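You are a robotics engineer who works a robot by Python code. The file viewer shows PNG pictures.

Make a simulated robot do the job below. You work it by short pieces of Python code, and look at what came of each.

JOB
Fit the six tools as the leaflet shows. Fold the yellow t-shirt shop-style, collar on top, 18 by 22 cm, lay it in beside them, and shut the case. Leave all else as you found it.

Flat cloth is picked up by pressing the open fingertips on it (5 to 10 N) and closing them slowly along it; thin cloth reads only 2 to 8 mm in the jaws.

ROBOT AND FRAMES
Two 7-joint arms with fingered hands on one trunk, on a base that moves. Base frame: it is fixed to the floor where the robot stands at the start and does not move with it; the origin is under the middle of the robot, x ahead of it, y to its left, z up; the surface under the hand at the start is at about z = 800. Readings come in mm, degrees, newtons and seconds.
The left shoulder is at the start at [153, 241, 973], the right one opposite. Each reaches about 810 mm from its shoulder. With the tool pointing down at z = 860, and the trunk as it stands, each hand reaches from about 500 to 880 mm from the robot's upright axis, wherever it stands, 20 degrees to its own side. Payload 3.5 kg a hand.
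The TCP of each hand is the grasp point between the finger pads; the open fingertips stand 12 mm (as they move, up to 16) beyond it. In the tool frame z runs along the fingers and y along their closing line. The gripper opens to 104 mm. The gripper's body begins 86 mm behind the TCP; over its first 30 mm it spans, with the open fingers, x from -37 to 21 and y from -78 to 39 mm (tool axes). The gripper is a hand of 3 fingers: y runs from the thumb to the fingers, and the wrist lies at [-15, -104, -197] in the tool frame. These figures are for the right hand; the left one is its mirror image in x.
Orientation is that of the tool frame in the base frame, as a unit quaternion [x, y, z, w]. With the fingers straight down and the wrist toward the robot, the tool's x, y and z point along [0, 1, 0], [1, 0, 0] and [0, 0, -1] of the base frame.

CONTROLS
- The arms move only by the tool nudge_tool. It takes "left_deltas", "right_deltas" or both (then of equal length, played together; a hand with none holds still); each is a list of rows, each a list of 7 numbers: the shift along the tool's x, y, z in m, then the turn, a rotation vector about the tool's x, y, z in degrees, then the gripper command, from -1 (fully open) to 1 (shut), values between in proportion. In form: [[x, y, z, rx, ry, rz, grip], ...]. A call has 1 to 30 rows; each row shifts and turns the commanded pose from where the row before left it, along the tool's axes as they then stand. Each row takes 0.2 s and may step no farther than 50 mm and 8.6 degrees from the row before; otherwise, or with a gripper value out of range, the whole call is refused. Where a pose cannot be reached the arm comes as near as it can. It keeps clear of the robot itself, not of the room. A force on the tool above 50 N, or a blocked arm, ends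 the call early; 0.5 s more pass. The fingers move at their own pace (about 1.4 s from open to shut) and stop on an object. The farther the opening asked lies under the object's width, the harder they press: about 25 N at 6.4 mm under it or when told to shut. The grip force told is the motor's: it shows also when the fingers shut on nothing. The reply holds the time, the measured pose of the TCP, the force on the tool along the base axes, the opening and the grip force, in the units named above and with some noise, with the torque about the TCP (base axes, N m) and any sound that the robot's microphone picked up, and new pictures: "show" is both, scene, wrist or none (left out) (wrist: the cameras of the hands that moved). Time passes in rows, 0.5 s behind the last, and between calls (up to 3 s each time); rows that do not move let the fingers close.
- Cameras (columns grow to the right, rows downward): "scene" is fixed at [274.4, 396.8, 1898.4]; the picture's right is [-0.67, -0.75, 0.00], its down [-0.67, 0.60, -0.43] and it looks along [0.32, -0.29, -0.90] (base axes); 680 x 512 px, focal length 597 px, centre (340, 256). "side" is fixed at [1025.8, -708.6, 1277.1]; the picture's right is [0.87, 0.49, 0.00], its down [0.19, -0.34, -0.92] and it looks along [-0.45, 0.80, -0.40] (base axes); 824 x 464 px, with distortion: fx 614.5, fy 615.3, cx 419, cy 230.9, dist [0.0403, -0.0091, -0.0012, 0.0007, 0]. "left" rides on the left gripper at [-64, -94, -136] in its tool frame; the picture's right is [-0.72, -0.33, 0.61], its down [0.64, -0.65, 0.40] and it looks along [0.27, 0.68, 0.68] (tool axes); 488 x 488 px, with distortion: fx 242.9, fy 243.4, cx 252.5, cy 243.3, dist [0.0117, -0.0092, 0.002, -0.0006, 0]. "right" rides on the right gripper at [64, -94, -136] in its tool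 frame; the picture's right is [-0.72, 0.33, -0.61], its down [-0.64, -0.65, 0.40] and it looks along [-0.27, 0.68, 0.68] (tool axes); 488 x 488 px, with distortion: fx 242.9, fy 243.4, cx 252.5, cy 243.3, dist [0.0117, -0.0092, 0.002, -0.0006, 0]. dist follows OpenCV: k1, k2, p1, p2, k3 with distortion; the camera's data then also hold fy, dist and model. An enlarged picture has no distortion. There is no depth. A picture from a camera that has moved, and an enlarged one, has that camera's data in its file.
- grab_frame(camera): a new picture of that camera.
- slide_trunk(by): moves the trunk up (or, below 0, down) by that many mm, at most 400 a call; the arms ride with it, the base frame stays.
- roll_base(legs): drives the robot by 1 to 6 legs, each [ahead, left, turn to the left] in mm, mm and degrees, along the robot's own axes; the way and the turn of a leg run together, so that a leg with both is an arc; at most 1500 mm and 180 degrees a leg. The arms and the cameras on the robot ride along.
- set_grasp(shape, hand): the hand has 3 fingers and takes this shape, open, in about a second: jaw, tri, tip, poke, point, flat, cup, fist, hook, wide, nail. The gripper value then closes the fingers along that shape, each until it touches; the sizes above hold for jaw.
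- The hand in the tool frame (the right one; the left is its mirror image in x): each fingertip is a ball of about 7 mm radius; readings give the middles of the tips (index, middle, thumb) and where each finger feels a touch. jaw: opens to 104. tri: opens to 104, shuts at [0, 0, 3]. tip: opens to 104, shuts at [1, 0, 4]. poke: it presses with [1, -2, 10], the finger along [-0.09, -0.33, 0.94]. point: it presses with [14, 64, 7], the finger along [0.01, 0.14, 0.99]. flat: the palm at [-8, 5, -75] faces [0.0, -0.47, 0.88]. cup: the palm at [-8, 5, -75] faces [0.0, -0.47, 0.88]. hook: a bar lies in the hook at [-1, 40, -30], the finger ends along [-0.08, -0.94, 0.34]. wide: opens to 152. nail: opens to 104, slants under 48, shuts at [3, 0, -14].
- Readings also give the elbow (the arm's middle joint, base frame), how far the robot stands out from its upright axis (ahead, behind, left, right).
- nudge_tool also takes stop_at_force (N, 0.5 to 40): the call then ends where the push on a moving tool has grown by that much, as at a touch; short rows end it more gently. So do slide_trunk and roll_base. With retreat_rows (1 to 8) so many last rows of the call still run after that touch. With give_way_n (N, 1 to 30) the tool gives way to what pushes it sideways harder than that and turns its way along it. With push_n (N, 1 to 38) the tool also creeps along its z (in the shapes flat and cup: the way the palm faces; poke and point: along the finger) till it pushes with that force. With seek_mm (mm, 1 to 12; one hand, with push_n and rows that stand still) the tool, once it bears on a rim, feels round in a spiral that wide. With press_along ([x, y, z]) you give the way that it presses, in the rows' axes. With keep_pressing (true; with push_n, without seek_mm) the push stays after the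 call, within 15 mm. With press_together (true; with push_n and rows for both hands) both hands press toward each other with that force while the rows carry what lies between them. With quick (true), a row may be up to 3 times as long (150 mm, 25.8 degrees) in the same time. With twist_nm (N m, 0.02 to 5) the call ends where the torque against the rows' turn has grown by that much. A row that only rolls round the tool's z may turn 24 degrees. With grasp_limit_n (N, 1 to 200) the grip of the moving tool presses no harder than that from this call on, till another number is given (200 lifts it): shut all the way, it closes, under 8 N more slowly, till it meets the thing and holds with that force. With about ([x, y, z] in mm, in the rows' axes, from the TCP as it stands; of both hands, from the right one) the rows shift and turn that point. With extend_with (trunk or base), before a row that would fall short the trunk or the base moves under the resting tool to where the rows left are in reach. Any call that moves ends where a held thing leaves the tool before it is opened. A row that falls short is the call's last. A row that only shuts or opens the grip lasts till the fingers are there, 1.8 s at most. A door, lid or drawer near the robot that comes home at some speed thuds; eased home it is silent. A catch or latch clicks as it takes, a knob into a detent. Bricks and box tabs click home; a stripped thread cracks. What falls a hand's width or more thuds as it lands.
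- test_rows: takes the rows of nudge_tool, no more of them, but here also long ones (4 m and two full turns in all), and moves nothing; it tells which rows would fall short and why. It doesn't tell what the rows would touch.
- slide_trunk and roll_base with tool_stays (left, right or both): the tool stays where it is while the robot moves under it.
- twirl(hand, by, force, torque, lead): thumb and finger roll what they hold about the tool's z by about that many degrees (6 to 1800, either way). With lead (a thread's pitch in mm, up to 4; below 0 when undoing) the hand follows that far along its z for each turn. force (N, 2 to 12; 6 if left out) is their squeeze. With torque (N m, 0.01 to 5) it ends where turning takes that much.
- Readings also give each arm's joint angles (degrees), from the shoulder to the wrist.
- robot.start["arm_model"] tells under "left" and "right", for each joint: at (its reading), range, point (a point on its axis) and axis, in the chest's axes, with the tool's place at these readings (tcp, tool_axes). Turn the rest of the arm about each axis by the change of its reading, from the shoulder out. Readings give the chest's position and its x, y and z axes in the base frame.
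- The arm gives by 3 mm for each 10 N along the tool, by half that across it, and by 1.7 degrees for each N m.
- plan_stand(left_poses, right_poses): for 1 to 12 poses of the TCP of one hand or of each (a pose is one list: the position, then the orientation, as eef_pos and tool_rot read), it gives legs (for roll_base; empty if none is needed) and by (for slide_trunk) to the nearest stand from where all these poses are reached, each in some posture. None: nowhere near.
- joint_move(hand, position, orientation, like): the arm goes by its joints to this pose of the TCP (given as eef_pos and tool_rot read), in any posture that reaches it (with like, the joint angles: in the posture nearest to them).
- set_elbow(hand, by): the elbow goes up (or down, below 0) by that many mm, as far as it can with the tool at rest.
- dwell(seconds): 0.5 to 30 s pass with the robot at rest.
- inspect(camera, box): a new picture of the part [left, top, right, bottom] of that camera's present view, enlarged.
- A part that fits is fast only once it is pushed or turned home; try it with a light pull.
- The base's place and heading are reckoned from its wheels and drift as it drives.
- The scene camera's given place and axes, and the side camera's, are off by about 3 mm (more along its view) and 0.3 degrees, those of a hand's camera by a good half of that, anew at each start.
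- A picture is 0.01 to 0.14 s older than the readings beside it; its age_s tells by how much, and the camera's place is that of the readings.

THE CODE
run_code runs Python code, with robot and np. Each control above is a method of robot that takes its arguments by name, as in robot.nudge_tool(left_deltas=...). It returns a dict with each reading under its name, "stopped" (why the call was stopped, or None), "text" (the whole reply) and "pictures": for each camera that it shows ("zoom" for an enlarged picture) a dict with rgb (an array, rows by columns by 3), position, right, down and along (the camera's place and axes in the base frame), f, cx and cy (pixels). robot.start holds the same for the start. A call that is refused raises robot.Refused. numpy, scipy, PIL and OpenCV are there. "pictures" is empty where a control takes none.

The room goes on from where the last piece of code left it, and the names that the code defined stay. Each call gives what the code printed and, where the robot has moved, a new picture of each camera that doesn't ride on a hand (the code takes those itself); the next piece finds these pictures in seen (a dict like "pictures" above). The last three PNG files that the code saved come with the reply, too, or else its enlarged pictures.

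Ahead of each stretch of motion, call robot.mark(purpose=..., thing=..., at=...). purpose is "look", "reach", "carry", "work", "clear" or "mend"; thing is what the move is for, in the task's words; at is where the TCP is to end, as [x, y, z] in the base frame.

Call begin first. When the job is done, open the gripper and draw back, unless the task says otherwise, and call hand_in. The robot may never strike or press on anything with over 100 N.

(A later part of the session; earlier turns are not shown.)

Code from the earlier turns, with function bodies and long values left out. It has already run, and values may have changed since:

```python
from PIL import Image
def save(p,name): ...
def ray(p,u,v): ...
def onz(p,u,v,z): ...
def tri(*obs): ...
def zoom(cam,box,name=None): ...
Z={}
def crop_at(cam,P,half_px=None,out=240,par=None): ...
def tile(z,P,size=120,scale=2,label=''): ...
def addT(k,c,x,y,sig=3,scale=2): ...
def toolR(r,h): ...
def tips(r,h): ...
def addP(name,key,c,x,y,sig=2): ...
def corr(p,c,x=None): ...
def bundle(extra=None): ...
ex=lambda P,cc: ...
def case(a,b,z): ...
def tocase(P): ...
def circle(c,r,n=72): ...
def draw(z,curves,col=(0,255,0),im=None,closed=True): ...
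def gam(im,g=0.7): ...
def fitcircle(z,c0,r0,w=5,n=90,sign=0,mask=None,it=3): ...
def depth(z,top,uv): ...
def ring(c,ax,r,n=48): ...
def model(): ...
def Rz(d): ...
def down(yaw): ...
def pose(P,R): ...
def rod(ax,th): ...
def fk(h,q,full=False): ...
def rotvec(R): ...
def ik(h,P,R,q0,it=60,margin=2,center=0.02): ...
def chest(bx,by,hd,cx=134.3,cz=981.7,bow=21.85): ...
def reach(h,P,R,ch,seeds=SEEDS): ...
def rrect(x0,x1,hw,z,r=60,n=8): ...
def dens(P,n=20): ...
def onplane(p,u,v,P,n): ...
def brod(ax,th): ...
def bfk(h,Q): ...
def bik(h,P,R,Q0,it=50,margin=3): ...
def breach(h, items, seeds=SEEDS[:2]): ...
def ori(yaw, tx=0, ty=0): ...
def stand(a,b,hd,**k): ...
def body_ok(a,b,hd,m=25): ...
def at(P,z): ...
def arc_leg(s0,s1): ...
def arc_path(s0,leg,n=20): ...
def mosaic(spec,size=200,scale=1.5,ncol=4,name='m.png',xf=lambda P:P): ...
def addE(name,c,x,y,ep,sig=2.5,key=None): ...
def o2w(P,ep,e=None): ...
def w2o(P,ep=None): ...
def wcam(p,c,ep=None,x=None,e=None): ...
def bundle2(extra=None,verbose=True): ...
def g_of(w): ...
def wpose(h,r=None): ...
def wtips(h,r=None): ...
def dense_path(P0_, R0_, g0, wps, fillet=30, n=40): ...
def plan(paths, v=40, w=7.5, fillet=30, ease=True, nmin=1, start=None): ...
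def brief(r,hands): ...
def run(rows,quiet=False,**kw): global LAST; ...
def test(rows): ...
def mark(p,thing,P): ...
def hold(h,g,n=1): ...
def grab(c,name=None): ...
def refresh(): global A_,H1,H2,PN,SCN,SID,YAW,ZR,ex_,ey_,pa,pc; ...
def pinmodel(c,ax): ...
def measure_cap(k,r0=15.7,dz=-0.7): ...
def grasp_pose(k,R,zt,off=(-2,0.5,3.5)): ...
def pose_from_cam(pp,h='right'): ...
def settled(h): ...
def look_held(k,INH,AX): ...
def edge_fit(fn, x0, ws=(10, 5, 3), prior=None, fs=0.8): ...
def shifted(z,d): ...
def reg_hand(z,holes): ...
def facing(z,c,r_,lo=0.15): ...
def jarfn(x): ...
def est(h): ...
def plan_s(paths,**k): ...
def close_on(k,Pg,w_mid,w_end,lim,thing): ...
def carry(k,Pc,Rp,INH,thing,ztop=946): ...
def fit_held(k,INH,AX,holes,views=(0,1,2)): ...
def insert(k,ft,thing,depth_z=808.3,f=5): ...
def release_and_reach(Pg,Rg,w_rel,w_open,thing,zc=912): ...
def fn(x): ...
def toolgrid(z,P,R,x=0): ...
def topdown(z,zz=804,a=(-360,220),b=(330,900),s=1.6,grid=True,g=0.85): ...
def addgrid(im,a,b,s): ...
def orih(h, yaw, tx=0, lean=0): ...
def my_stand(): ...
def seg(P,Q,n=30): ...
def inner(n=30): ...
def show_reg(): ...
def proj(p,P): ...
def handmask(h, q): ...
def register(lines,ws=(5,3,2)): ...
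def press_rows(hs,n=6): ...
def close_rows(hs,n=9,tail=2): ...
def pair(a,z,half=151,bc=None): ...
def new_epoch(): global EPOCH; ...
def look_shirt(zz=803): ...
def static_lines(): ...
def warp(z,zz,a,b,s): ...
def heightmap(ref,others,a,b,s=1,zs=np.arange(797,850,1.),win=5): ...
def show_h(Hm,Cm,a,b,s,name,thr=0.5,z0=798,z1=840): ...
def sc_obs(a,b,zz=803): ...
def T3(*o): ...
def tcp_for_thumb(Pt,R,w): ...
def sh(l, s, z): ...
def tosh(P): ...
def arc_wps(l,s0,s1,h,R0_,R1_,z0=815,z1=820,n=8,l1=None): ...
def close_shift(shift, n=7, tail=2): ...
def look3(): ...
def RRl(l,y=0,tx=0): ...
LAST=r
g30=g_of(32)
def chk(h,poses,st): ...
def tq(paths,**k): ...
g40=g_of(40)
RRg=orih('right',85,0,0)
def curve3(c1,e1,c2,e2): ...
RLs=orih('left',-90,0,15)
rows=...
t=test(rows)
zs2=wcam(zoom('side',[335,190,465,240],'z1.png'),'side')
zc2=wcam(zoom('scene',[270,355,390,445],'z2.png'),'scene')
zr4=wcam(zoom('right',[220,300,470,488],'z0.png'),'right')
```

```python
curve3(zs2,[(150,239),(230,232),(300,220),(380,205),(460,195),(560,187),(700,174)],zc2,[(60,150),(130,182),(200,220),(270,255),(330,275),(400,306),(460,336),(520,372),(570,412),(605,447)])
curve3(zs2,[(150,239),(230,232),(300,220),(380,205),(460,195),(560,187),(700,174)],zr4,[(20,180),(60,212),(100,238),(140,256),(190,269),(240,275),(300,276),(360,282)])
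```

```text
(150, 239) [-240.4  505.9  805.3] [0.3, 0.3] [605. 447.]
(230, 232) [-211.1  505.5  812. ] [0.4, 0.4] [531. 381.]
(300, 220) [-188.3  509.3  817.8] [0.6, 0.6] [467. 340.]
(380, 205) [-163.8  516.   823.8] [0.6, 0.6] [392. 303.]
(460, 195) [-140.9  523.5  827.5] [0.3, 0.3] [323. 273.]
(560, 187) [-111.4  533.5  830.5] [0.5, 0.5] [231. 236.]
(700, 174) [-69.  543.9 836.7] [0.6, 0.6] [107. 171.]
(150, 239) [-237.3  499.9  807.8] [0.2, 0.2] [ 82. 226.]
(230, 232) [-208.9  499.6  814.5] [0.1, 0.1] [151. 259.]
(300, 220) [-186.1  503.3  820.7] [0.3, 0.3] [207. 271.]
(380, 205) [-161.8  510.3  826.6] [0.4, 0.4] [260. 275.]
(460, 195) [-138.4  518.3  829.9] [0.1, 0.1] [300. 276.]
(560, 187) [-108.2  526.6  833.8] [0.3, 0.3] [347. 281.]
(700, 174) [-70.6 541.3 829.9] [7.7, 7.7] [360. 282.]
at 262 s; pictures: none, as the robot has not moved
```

```python
RRs=ori(88,42,0)
wp=[(case(-274,536,836),RRg,g40),(case(-240,500,850),ori(87,25,0),g_of(36)),(case(-205,490,836),RRs,g30)]
rows=plan_s({'right':wp},v=22,fillet=15)
t=test(rows)
tq({'right':wp+[(case(-205,524,828),RRs,g30),(case(-272,532,828),RRs,g30),(case(-272,550,860),ori(88,-10,0),1),(case(-272,620,826),ori(88,-30,0),1)]})
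```

```text
test 8 rows: every row is in reach
right fingertips at the last pose, as now bent (base frame): [[368.0, 247.0, 845.0], [384.0, 249.0, 845.0], [378.0, 214.0, 816.0]]
6 every row is in reach
at 262 s; pictures: scene, side
```

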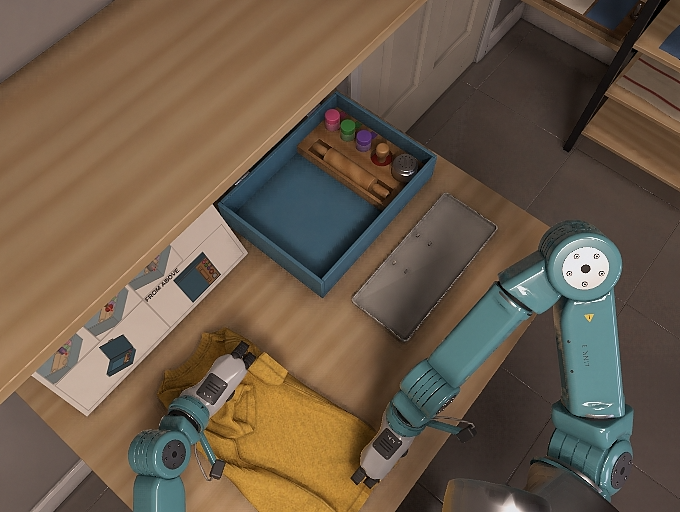

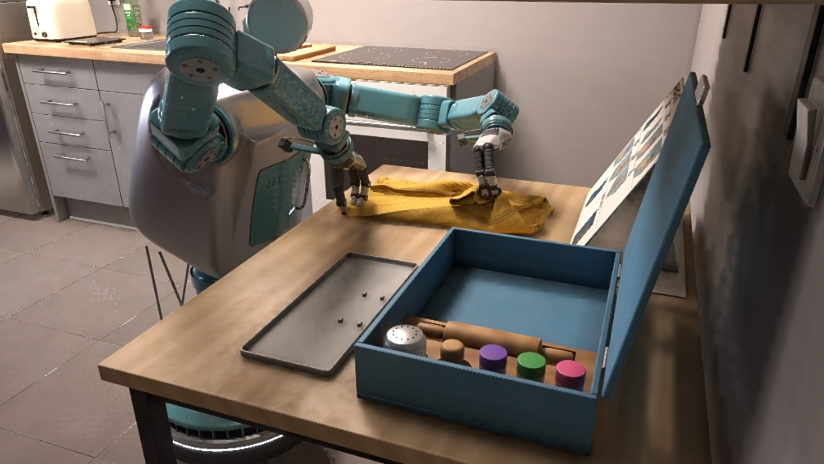

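```python
mark('reach','yellow t-shirt, right side edge',case(-270,530,828))
r=run(rows)
print(LAST['left_gripper_force'],LAST['left_width'])
zs2=wcam(zoom('side',[325,180,465,250],'z1.png'),'side')
zr4=wcam(zoom('right',[100,180,400,480],'z0.png'),'right')
Z['sc2']=wcam(zoom('scene',[95,272,415,512]),'scene'); Image.fromarray(topdown(Z['sc2'],806)).save('z2.png')
```

```text
rows 8
right W [391.7 225.9 833.8] case [-203.5  489.5  833.8] yaw 88.0 z [ 0.023  0.669 -0.743] F [0.9, -0.3, 0.1] T [0.01, 0.01, 0.03] w 33.1 gf 0.2 
   tips [[6.0, 22.9, 4.3], [-10.9, 23.2, 4.3], [-0.3, -24.1, 3.0]] q [107.4, 70.7, -98.6, 123.2, -13.4, 34.3, 88.8] elb [-383.1   75.4  958.3]
  t 264.2 stopped: None ["right joints allow a turn about the tool's z of: [50.0, -220.0]"]
10.8 5.0
at 264 s; pictures: scene, side, z1.png, z0.png, z2.png
```

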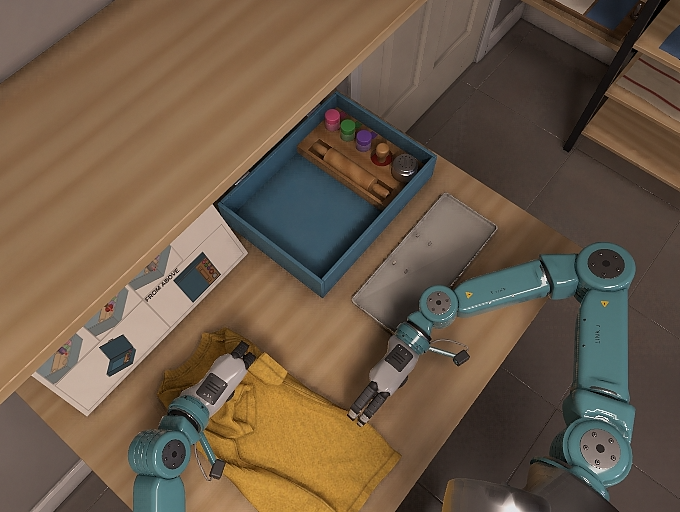

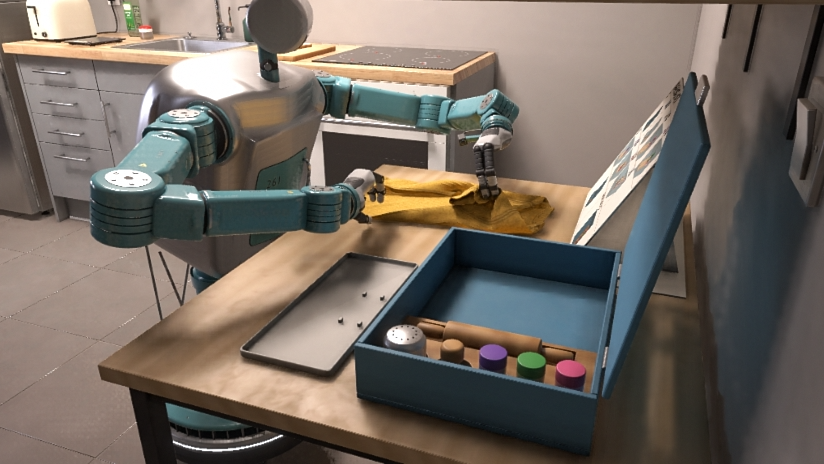

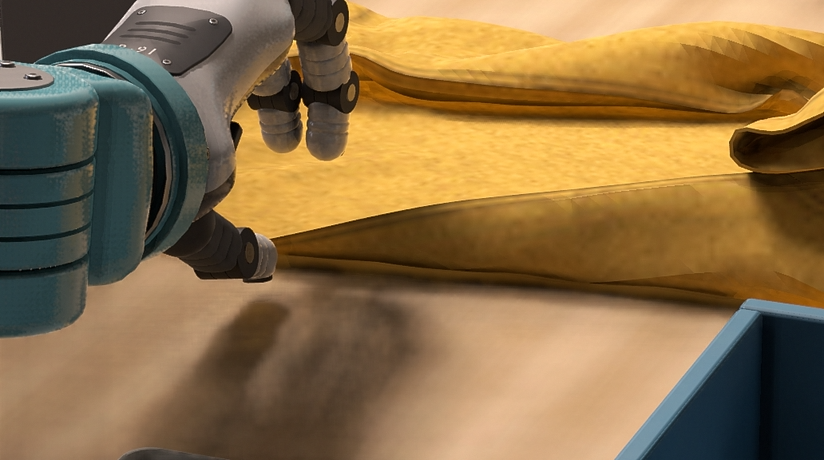

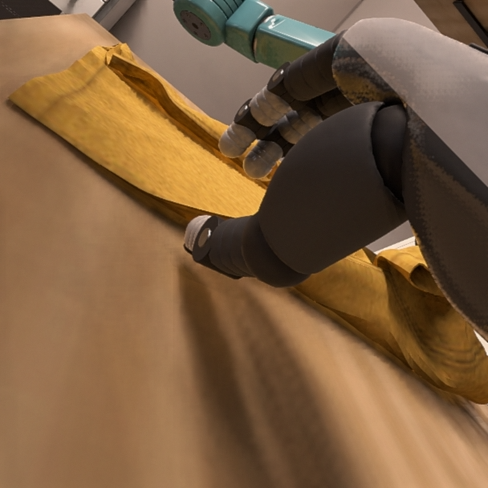

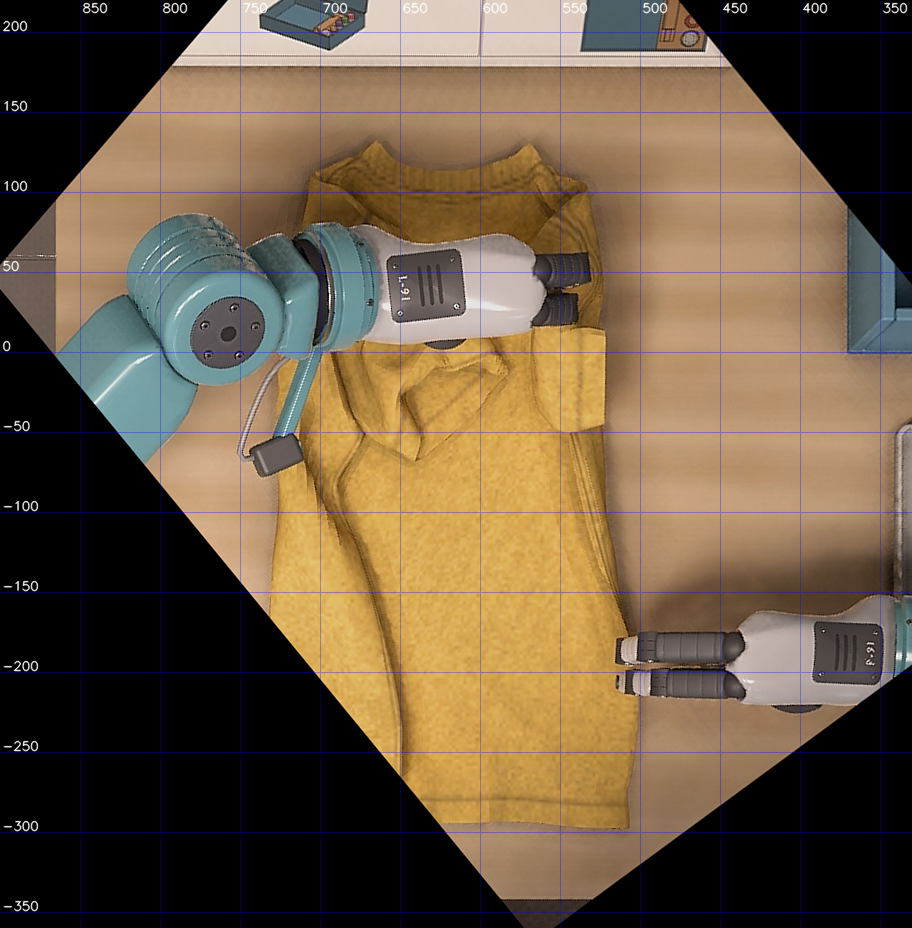

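```python
curve3(zs2,[(285,238),(330,228),(380,215),(440,204)],zr4,[(10,98),(60,136),(110,171),(150,194),(190,208),(230,216),(260,222)])
print(tocase(onz(zr4,10,98,805)))
print(np.array([tocase(p) for p in wtips('right')]))
```

```text
(285, 238) [-326.5  761.5  695.8] [0.1, 0.1] [10. 98.]
(330, 228) [-186.4  497.4  820. ] [0.1, 0.1] [233. 217.]
(380, 215) [-170.6  503.3  824.4] [0.3, 0.3] [260. 222.]
(440, 204) [-158.1  525.8  819.9] [2.0, 2.0] [260. 222.]
[-292.7  494.7  805. ]
[[-208.8  509.6  845.9]
 [-191.9  509.2  846.1]
 [-203.7  473.6  815.4]]
at 264 s; pictures: none, as the robot has not moved
```

```python
wp=[(case(-198,500,827.7),RRs,g30),(case(-199,520,827.7),RRs,g30),(case(-238,528,827.7),RRs,g30)]
rows=plan_s({'right':wp},v=9,fillet=8)
r=run(rows)
print(np.array([tocase(p) for p in wtips('right')]))
zr4=wcam(zoom('right',[110,190,310,390],'z0.png'),'right')
Z['sc2']=wcam(zoom('scene',[95,272,415,512]),'scene'); Image.fromarray(topdown(Z['sc2'],806)).save('z2.png')
```

```text
rows 10
right W [348.9 258.3 827.5] case [-240.8  528.1  827.5] yaw 88.4 z [ 0.02   0.668 -0.744] F [1.2, -0.2, -0.1] T [-0.01, -0.02, 0.0] w 33.3 gf 0.1 
   tips [[6.0, 22.9, 4.3], [-10.9, 23.2, 4.3], [-0.3, -24.1, 3.0]] q [106.9, 68.6, -100.7, 132.4, -16.7, 23.2, 90.5] elb [-373.6   86.3  960. ]
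  t 266.8 stopped: None ["right joints allow a turn about the tool's z of: [20.0, -200.0]"]
[[-246.2  548.2  839.5]
 [-229.3  547.9  839.8]
 [-240.9  512.2  809.1]]
at 267 s; pictures: scene, side, z0.png, z2.png
```

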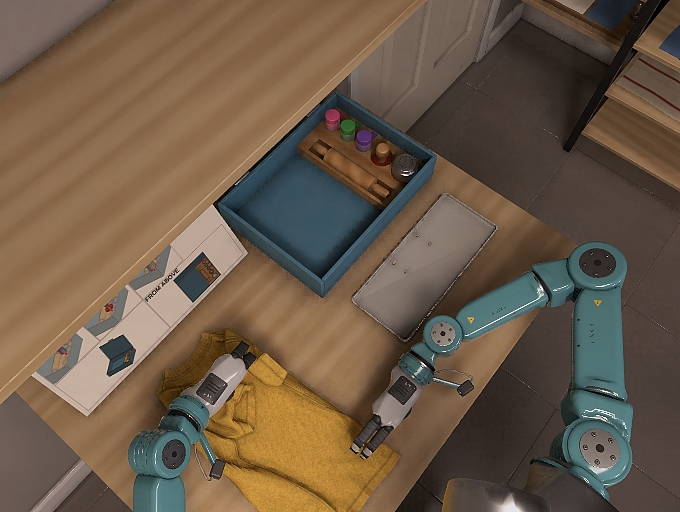

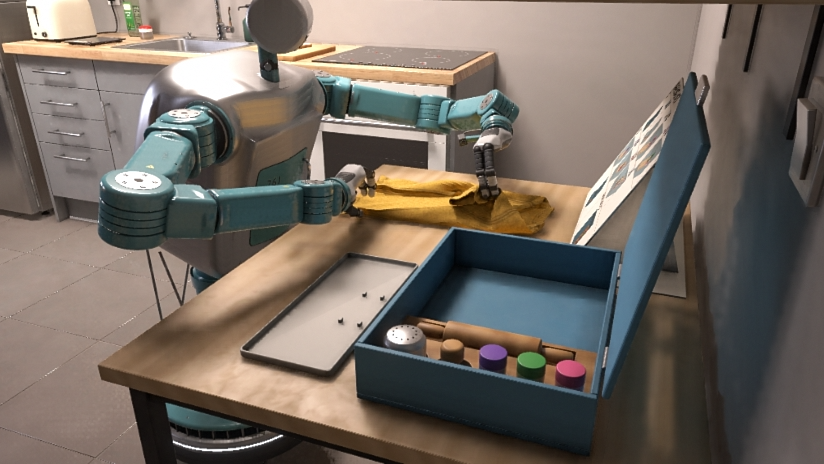

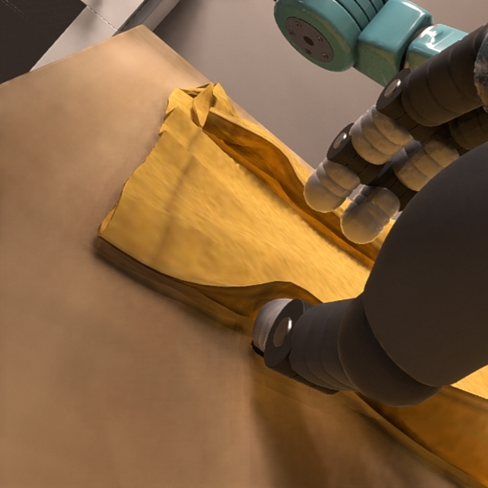

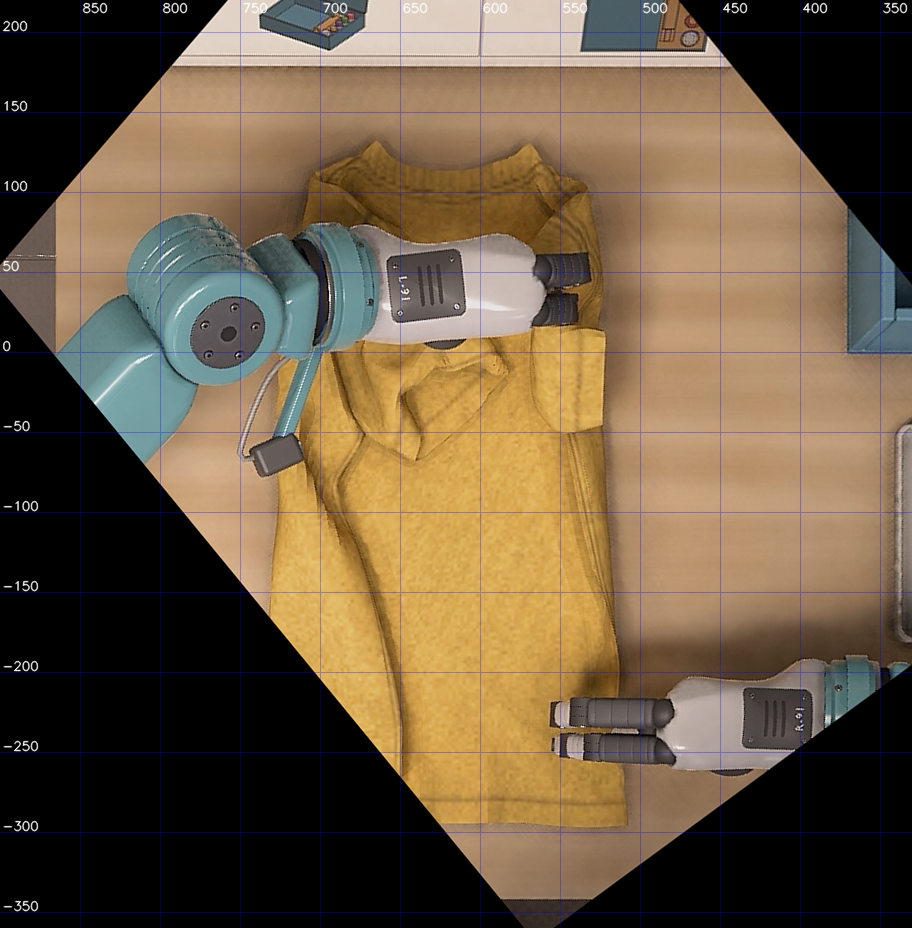

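```python
wp=[(case(-258,533,827.7),RRs,g30),(case(-269,540,827.7),RRs,g30)]
rows=plan_s({'right':wp},v=8,fillet=8)
r=run(rows)
print(np.array([tocase(p) for p in wtips('right')]))
zr5=wcam(zoom('right',[130,210,300,380],'z0.png'),'right')
zc5=wcam(zoom('scene',[325,420,425,495],'z2.png'),'scene')
zs5=wcam(zoom('side',[325,175,425,231],'z1.png'),'side')
```

```text
rows 6
right W [319.  265.8 828.3] case [-269.2  540.1  828.3] yaw 87.9 z [ 0.025  0.666 -0.745] F [-0.5, -0.7, 0.2] T [-0.02, 0.05, 0.0] w 33.3 gf 0.0 
   tips [[6.0, 22.9, 4.3], [-10.9, 23.2, 4.3], [-0.3, -24.1, 3.0]] q [107.7, 69.3, -103.2, 139.1, -19.4, 16.7, 92.3] elb [-377.2   83.7  959. ]
  t 268.4 stopped: None ["right joints allow a turn about the tool's z of: [10.0, -190.0]"]
[[-274.5  560.3  840.3]
 [-257.6  559.9  840.5]
 [-269.5  524.2  810. ]]
at 268 s; pictures: scene, side, z0.png, z2.png, z1.png
```

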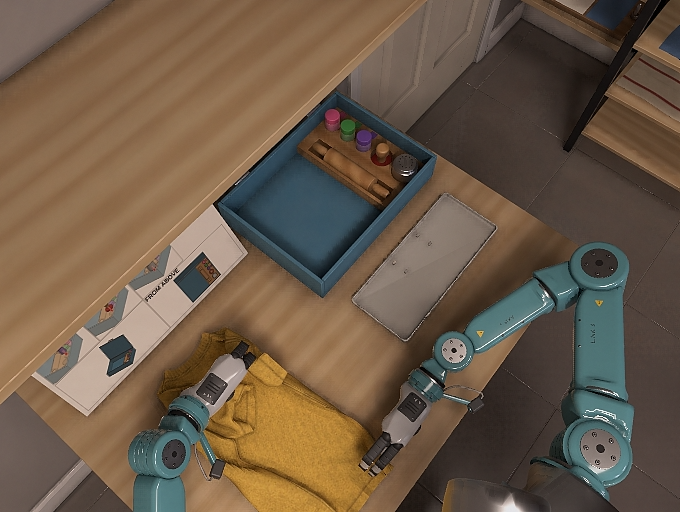

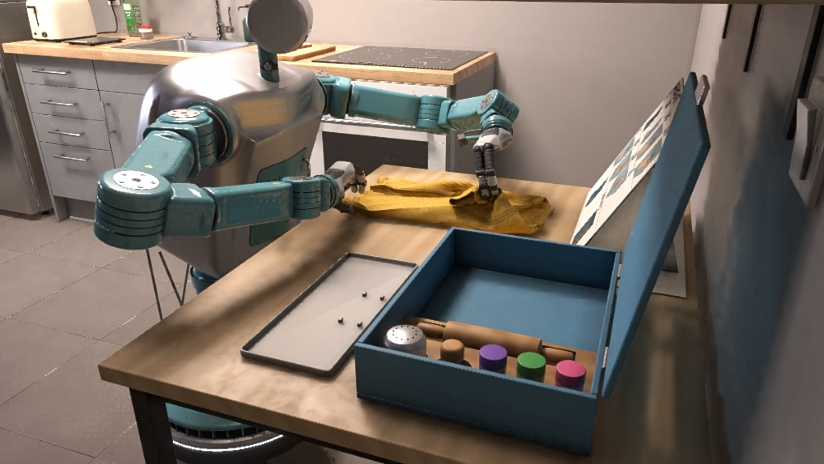

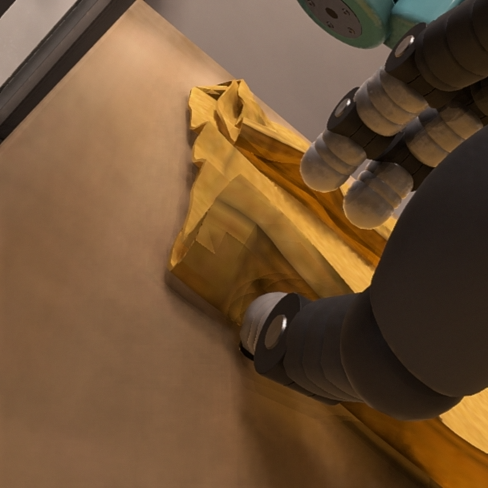

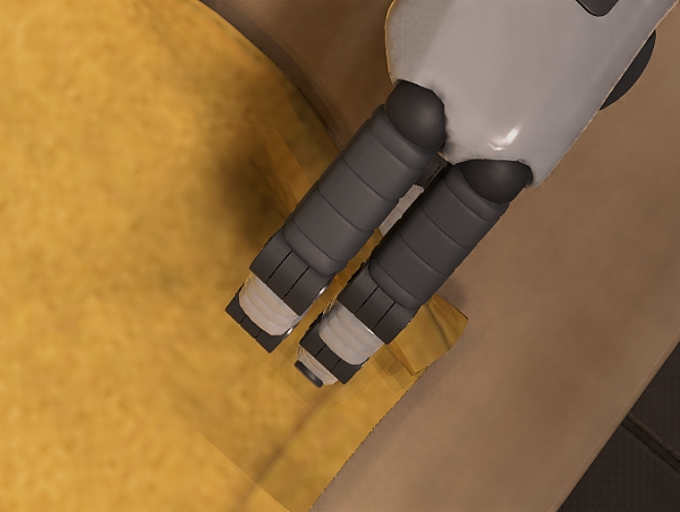

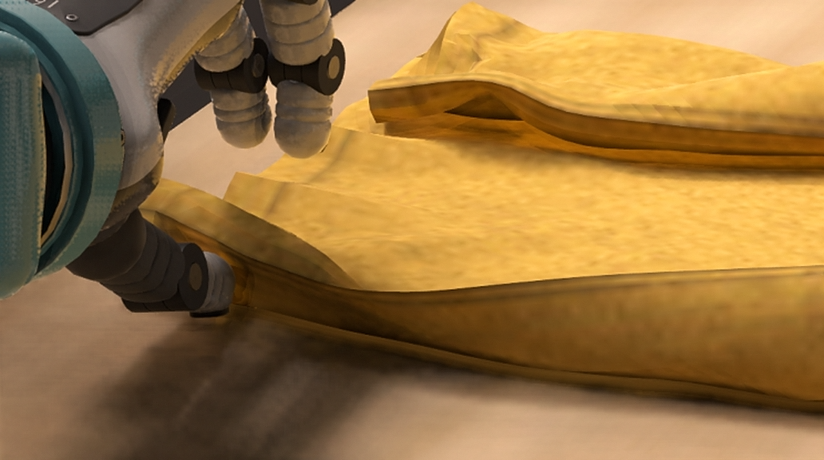

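```python
print('corner',T3((zr5,168,268),(zc5,467,318)))
print('hump',T3((zr5,238,175),(zc5,412,375)))
print('hump2',T3((zr5,218,200),(zc5,428,367)))
zr6=wcam(zoom('right',[175,255,275,355]),'right')
Image.fromarray(gam(zr6['rgb'],0.6)).resize((900,900),Image.BICUBIC).save('z0.png')
zs6=wcam(zoom('side',[335,190,385,220]),'side')
Image.fromarray(gam(zs6['rgb'],0.6)).save('z1.png')
```

```text
corner (array([-296.5,  530.2,  801.8]), [0.7, 0.7])
hump (array([-293.7,  552.3,  823. ]), [1.1, 1.1])
hump2 (array([-295.1,  547.4,  816.2]), [1.7, 1.7])
at 268 s; pictures: z0.png, z1.png
```

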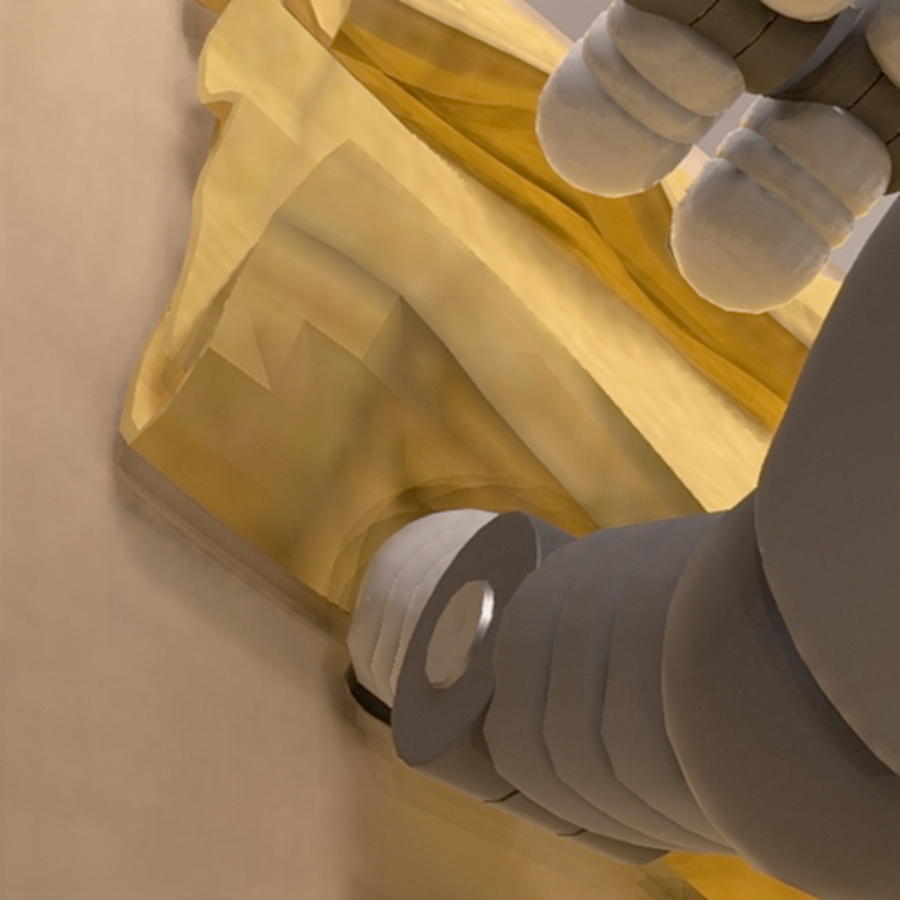

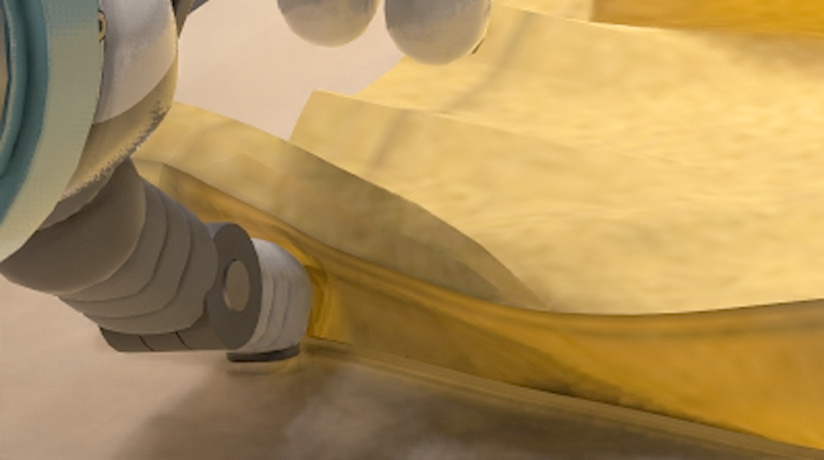

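```python
rows=plan_s({'right':[(case(-269,524,827.5),RRs,g30)]},v=7)
r=run(rows)
print(np.array([tocase(p) for p in wtips('right')]))
zr6=wcam(zoom('right',[160,235,290,365]),'right')
Image.fromarray(gam(zr6['rgb'],0.6)).resize((800,800),Image.BICUBIC).save('z0.png')
zs6=wcam(zoom('side',[330,185,400,225]),'side')
Image.fromarray(gam(zs6['rgb'],0.6)).save('z1.png')
zc5=wcam(zoom('scene',[325,420,425,495],'z2.png'),'scene')
```

```text
rows 4
right W [321.2 249.1 827.6] case [-269.5  523.3  827.6] yaw 87.9 z [ 0.025  0.666 -0.745] F [0.8, -0.8, -0.3] T [0.02, 0.0, -0.04] w 33.3 gf 0.0 
   tips [[6.0, 22.9, 4.3], [-10.9, 23.2, 4.3], [-0.3, -24.1, 3.0]] q [106.8, 72.9, -102.3, 138.6, -18.6, 20.6, 90.9] elb [-393.2   71.9  959.3]
  t 269.6 stopped: None ["right joints allow a turn about the tool's z of: [10.0, -190.0]"]
[[-274.8  543.4  839.6]
 [-257.9  543.   839.8]
 [-269.8  507.3  809.3]]
at 270 s; pictures: scene, side, z0.png, z1.png, z2.png
```

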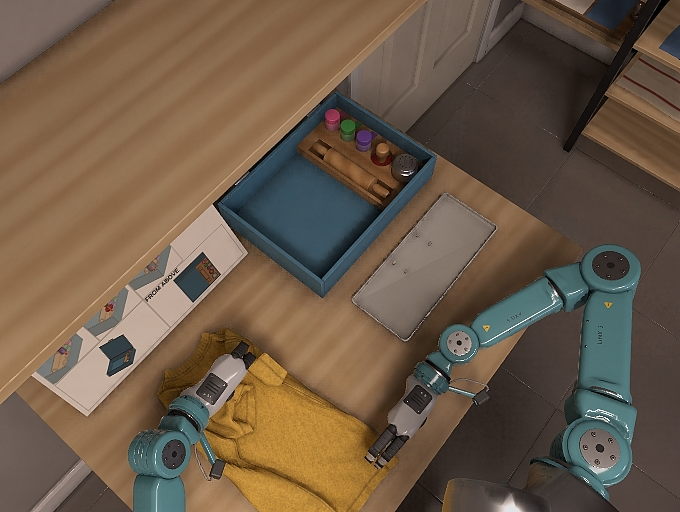

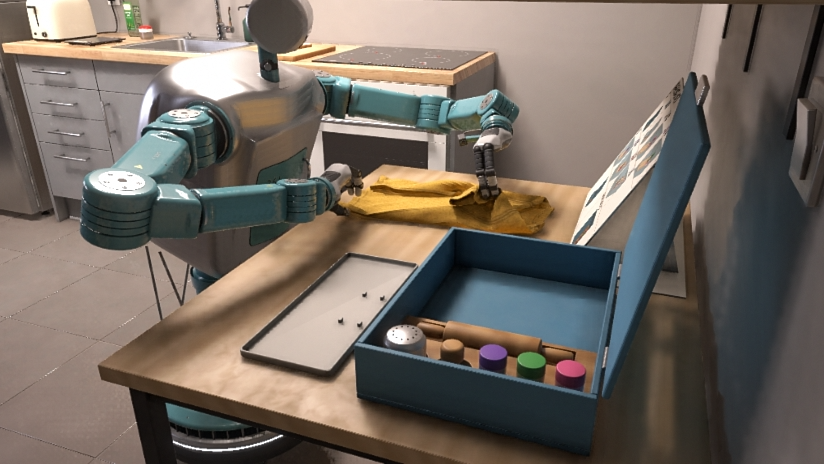

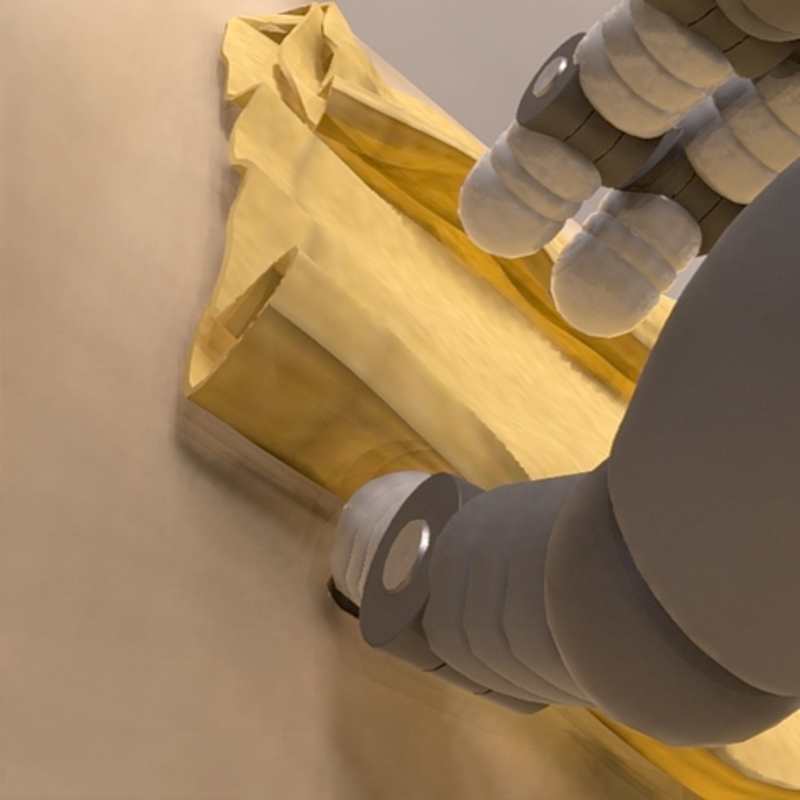

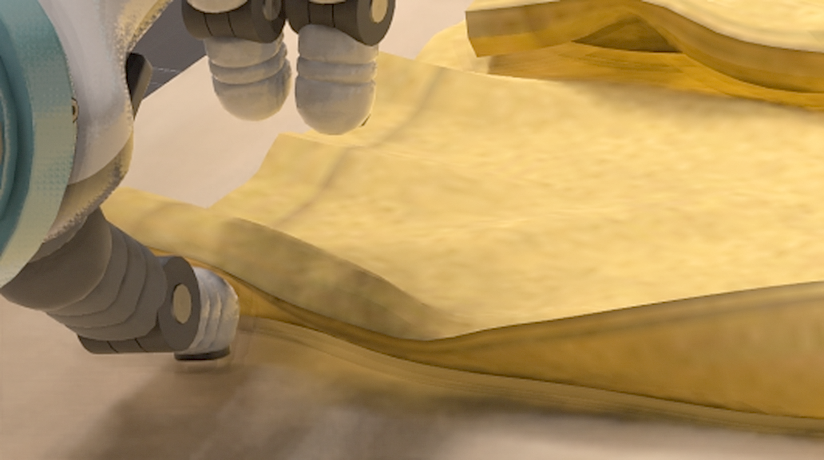

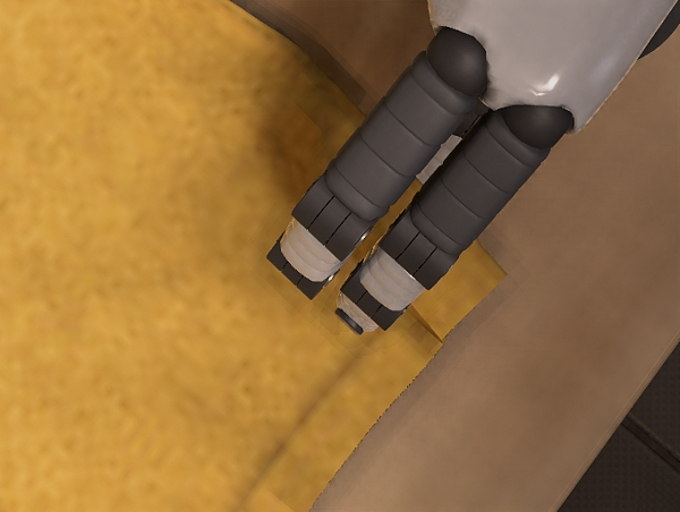

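```python
RRv=ori(88,8,0)
rows=plan_s({'right':[(case(-269,533,826),ori(88,24,0),g_of(38)),(case(-269,538,817),RRv,g40)]},v=8,fillet=6)
t=test(rows)
if 'every row' in t['text']:
    r=run(rows)
    print(np.array([tocase(p) for p in wtips('right')]))
    zr6=wcam(zoom('right',[160,225,300,365]),'right')
    Image.fromarray(gam(zr6['rgb'],0.7)).resize((800,800),Image.BICUBIC).save('z0.png')
    zs6=wcam(zoom('side',[320,180,400,225]),'side')
    Image.fromarray(gam(zs6['rgb'],0.7)).save('z1.png')
```

```text
test 6 rows: every row is in reach
right fingertips at the last pose, as now bent (base frame): [[295.0, 287.0, 816.0], [312.0, 289.0, 816.0], [307.0, 242.0, 810.0]]
rows 6
right W [319.  261.8 815.9] case [-269.7  536.2  815.9] yaw 88.1 z [-0.001  0.138 -0.99 ] F [0.4, 0.0, -1.0] T [-0.01, 0.01, -0.03] w 40.0 gf 0.0 
   tips [[6.3, 26.1, 3.8], [-11.0, 26.9, 3.8], [-0.3, -28.3, 3.3]] q [160.8, 38.3, -138.5, 139.4, -41.5, 12.5, 143.3] elb [-326.7  181.3 1149.2]
  t 271.2 stopped: None ["right joints allow a turn about the tool's z of: [10.0, -240.0]"]
[[-275.2  562.7  815.7]
 [-257.9  563.   815.8]
 [-270.4  508.6  808.7]]
at 271 s; pictures: scene, side, z0.png, z1.png
```

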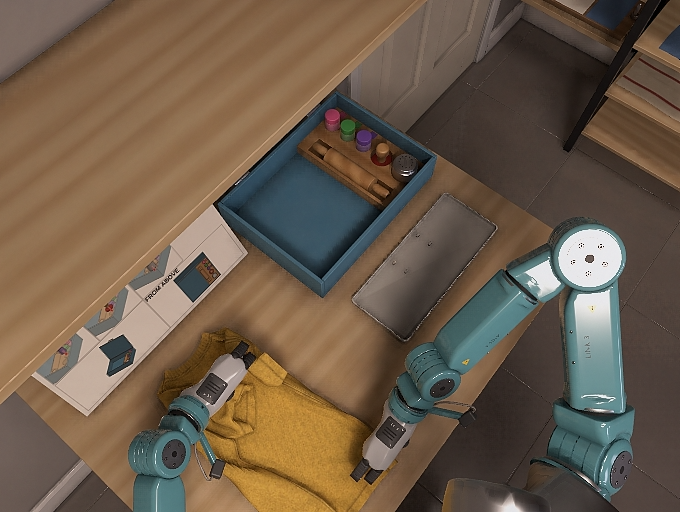

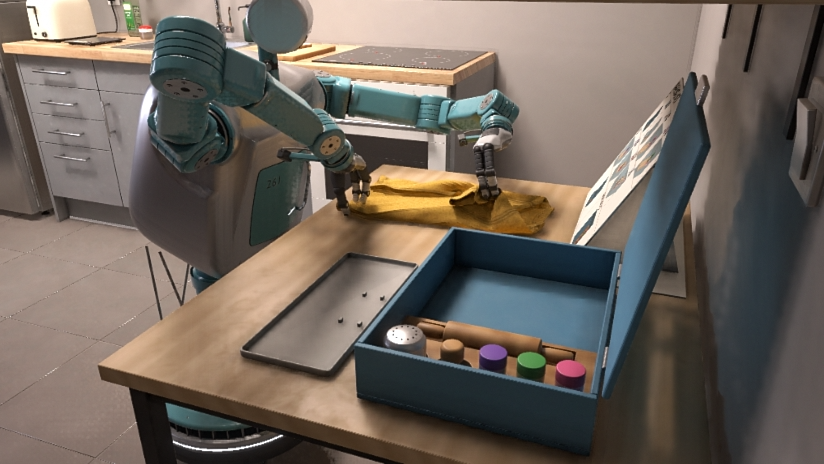

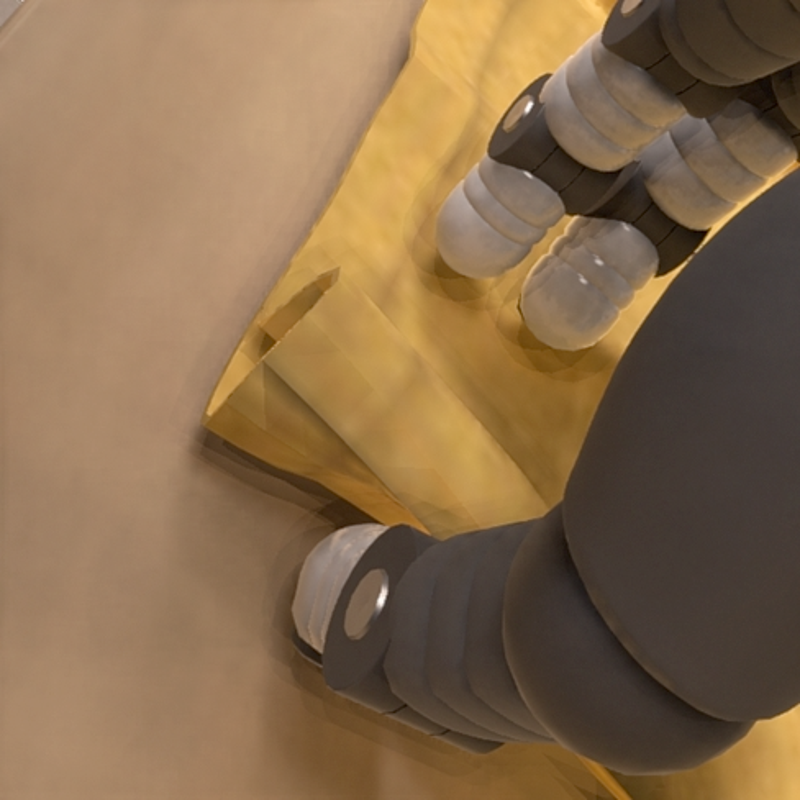

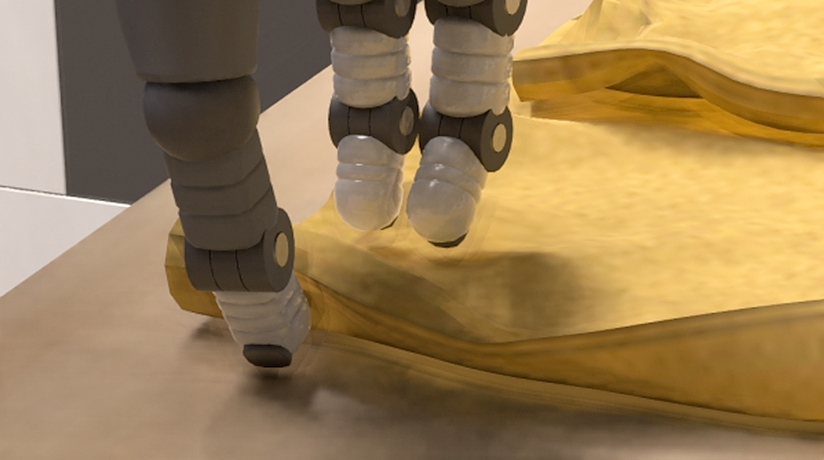

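```python
r=run(close_shift({'right':-13},n=6,tail=2))
zr6=wcam(zoom('right',[160,225,300,365]),'right')
Image.fromarray(gam(zr6['rgb'],0.7)).resize((800,800),Image.BICUBIC).save('z0.png')
zs6=wcam(zoom('side',[320,180,400,225]),'side')
Image.fromarray(gam(zs6['rgb'],0.7)).save('z1.png')
```

```text
rows 8
right W [318.6 250.5 816.7] case [-271.9  525.1  816.7] yaw 88.1 z [ 0.002  0.14  -0.99 ] F [-0.8, 0.4, 2.5] T [-0.04, 0.02, -0.03] w 0.0 gf 12.5 
   tips [[6.8, 5.0, 5.2], [-10.8, 4.0, 5.0], [0.3, -9.8, 4.7]] q [161.2, 41.4, -139.9, 140.2, -42.1, 14.1, 141.7] elb [-337.   167.4 1141.8]
  t 273.3 stopped: None ['left_mean force: [0.08, 0.24, -0.06]', 'right_mean force: [-0.1, -0.06, 0.5]', 'right_touch: [-, -, [3.2, -14.1, 12.6]]', "right joints allow a turn about the tool's z of: [10.0, -240.0]"]
at 273 s; pictures: scene, side, z0.png, z1.png
```

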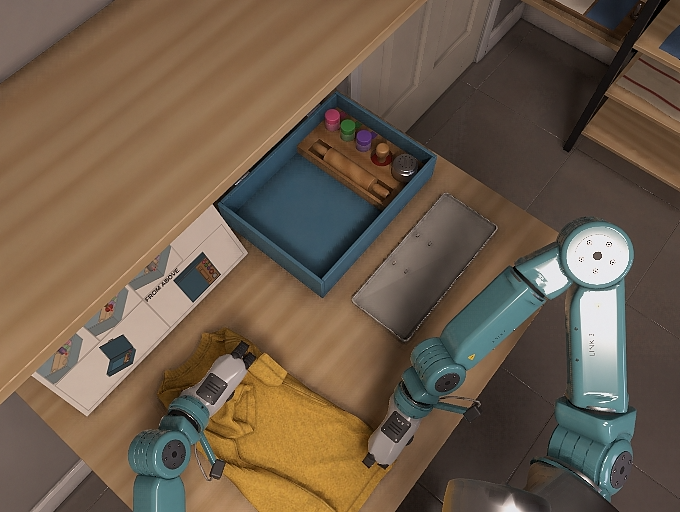

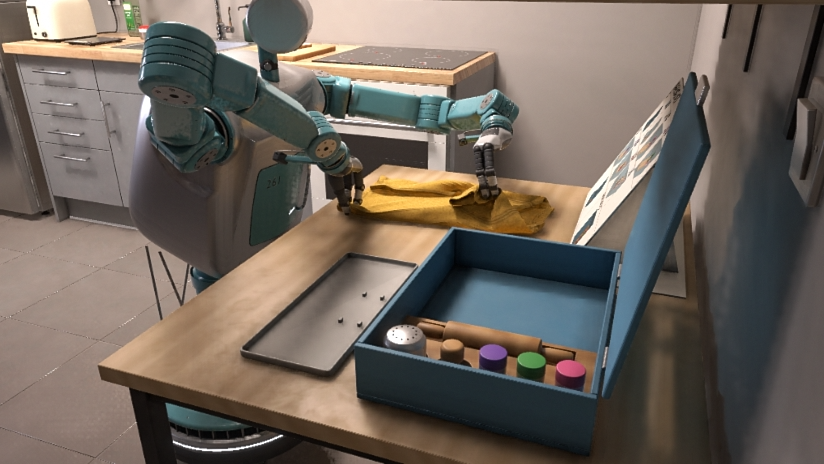

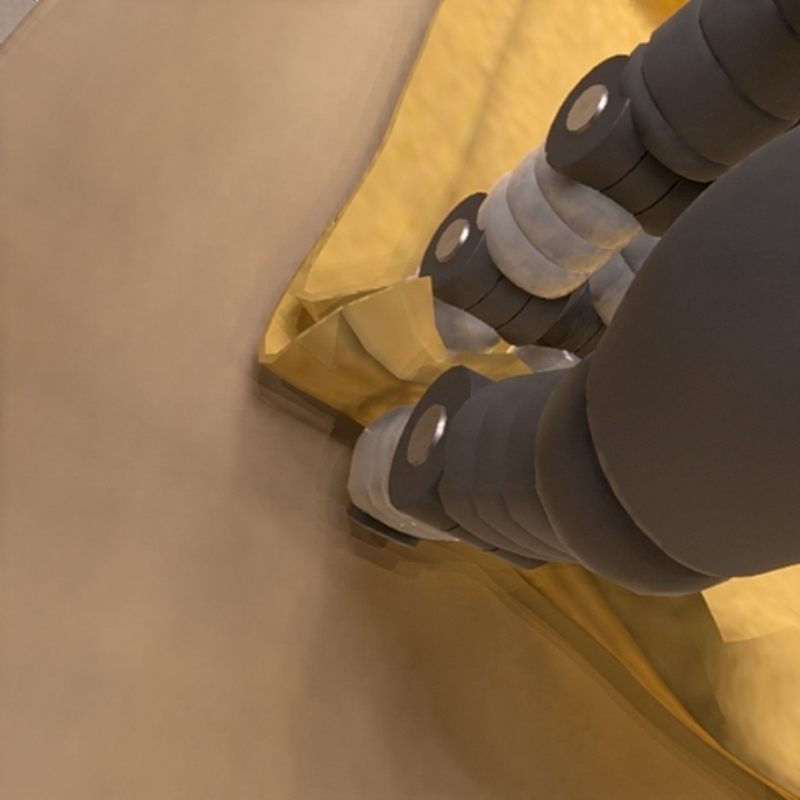

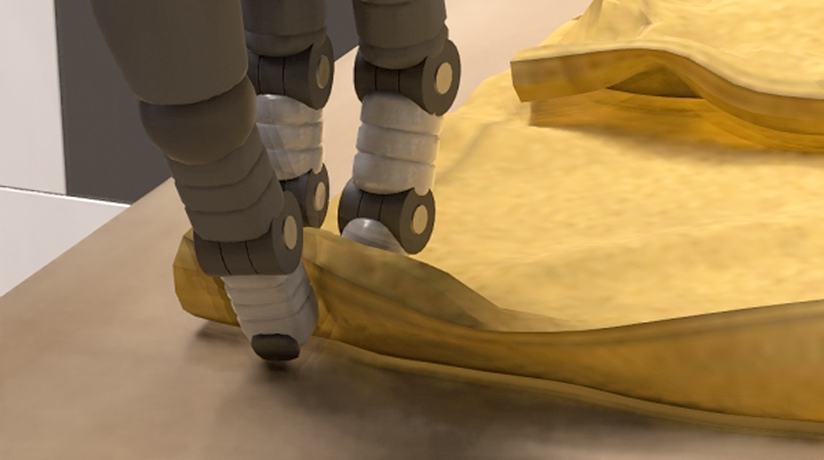

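```python
RL3=orih('left',-90,32,15)
paths={'right':[(case(-272,529,836),ori(88,0,0),1),(case(-273,556,847),ori(88,-14,0),1),(case(-274,583,840),ori(88,-24,0),1),(case(-274,596,829),ori(88,-26,0),1)],
       'left':[(case(15,570,868),RL3,1),(case(15,581,862),RL3,1),(case(15,595,850),RL3,1),(case(15,603,838),RL3,1)]}
rows=plan_s(paths,v=10,fillet=10)
t=test(rows)
if 'every row' in t['text']:
    mark('work','yellow t-shirt, right side fold',case(-274,600,822))
    r=run(rows)
    look3()
```

```text
test 11 rows: every row is in reach
left fingertips at the last pose, as now bent (base frame): [[572.0, 362.0, 839.0], [587.0, 373.0, 841.0], [571.0, 376.0, 835.0]]
right fingertips at the last pose, as now bent (base frame): [[284.0, 323.0, 822.0], [302.0, 324.0, 822.0], [293.0, 310.0, 829.0]]
rows 11
right W [307.3 320.8 829.1] case [-272.3  596.3  829.1] yaw 88.0 z [-0.011 -0.432 -0.902] F [0.3, -0.3, -1.3] T [0.03, -0.01, -0.04] w 0.0 gf 25.2 
   tips [[7.6, 1.6, 4.1], [-6.8, 2.2, 3.6], [0.5, -9.5, 4.4]] q [166.2, 2.1, -123.3, 117.7, -38.1, 39.1, 169.3] elb [-319.8  363.8 1212.1]
left W [590.9 372.  837.9] case [ 15.8 603.3 837.9] yaw -89.8 z [ 0.259 -0.511 -0.82 ] F [0.1, 0.9, -0.5] T [0.0, -0.01, -0.04] w 5.0 gf 11.8 
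   tips [[-5.2, 11.5, 3.4], [10.4, 4.8, 2.1], [-3.3, -2.9, 0.2]] q [91.5, 28.8, -61.4, 77.7, 115.3, -47.9, -62.5] elb [-243.5  957.   894.6]
  t 276.2 stopped: None ["left joints allow a turn about the tool's z of: [70.0, -20.0]", "right joints allow a turn about the tool's z of: [0.0, -120.0]"]
at 276 s; pictures: scene, side, z1.png, z2.png, z0.png
```

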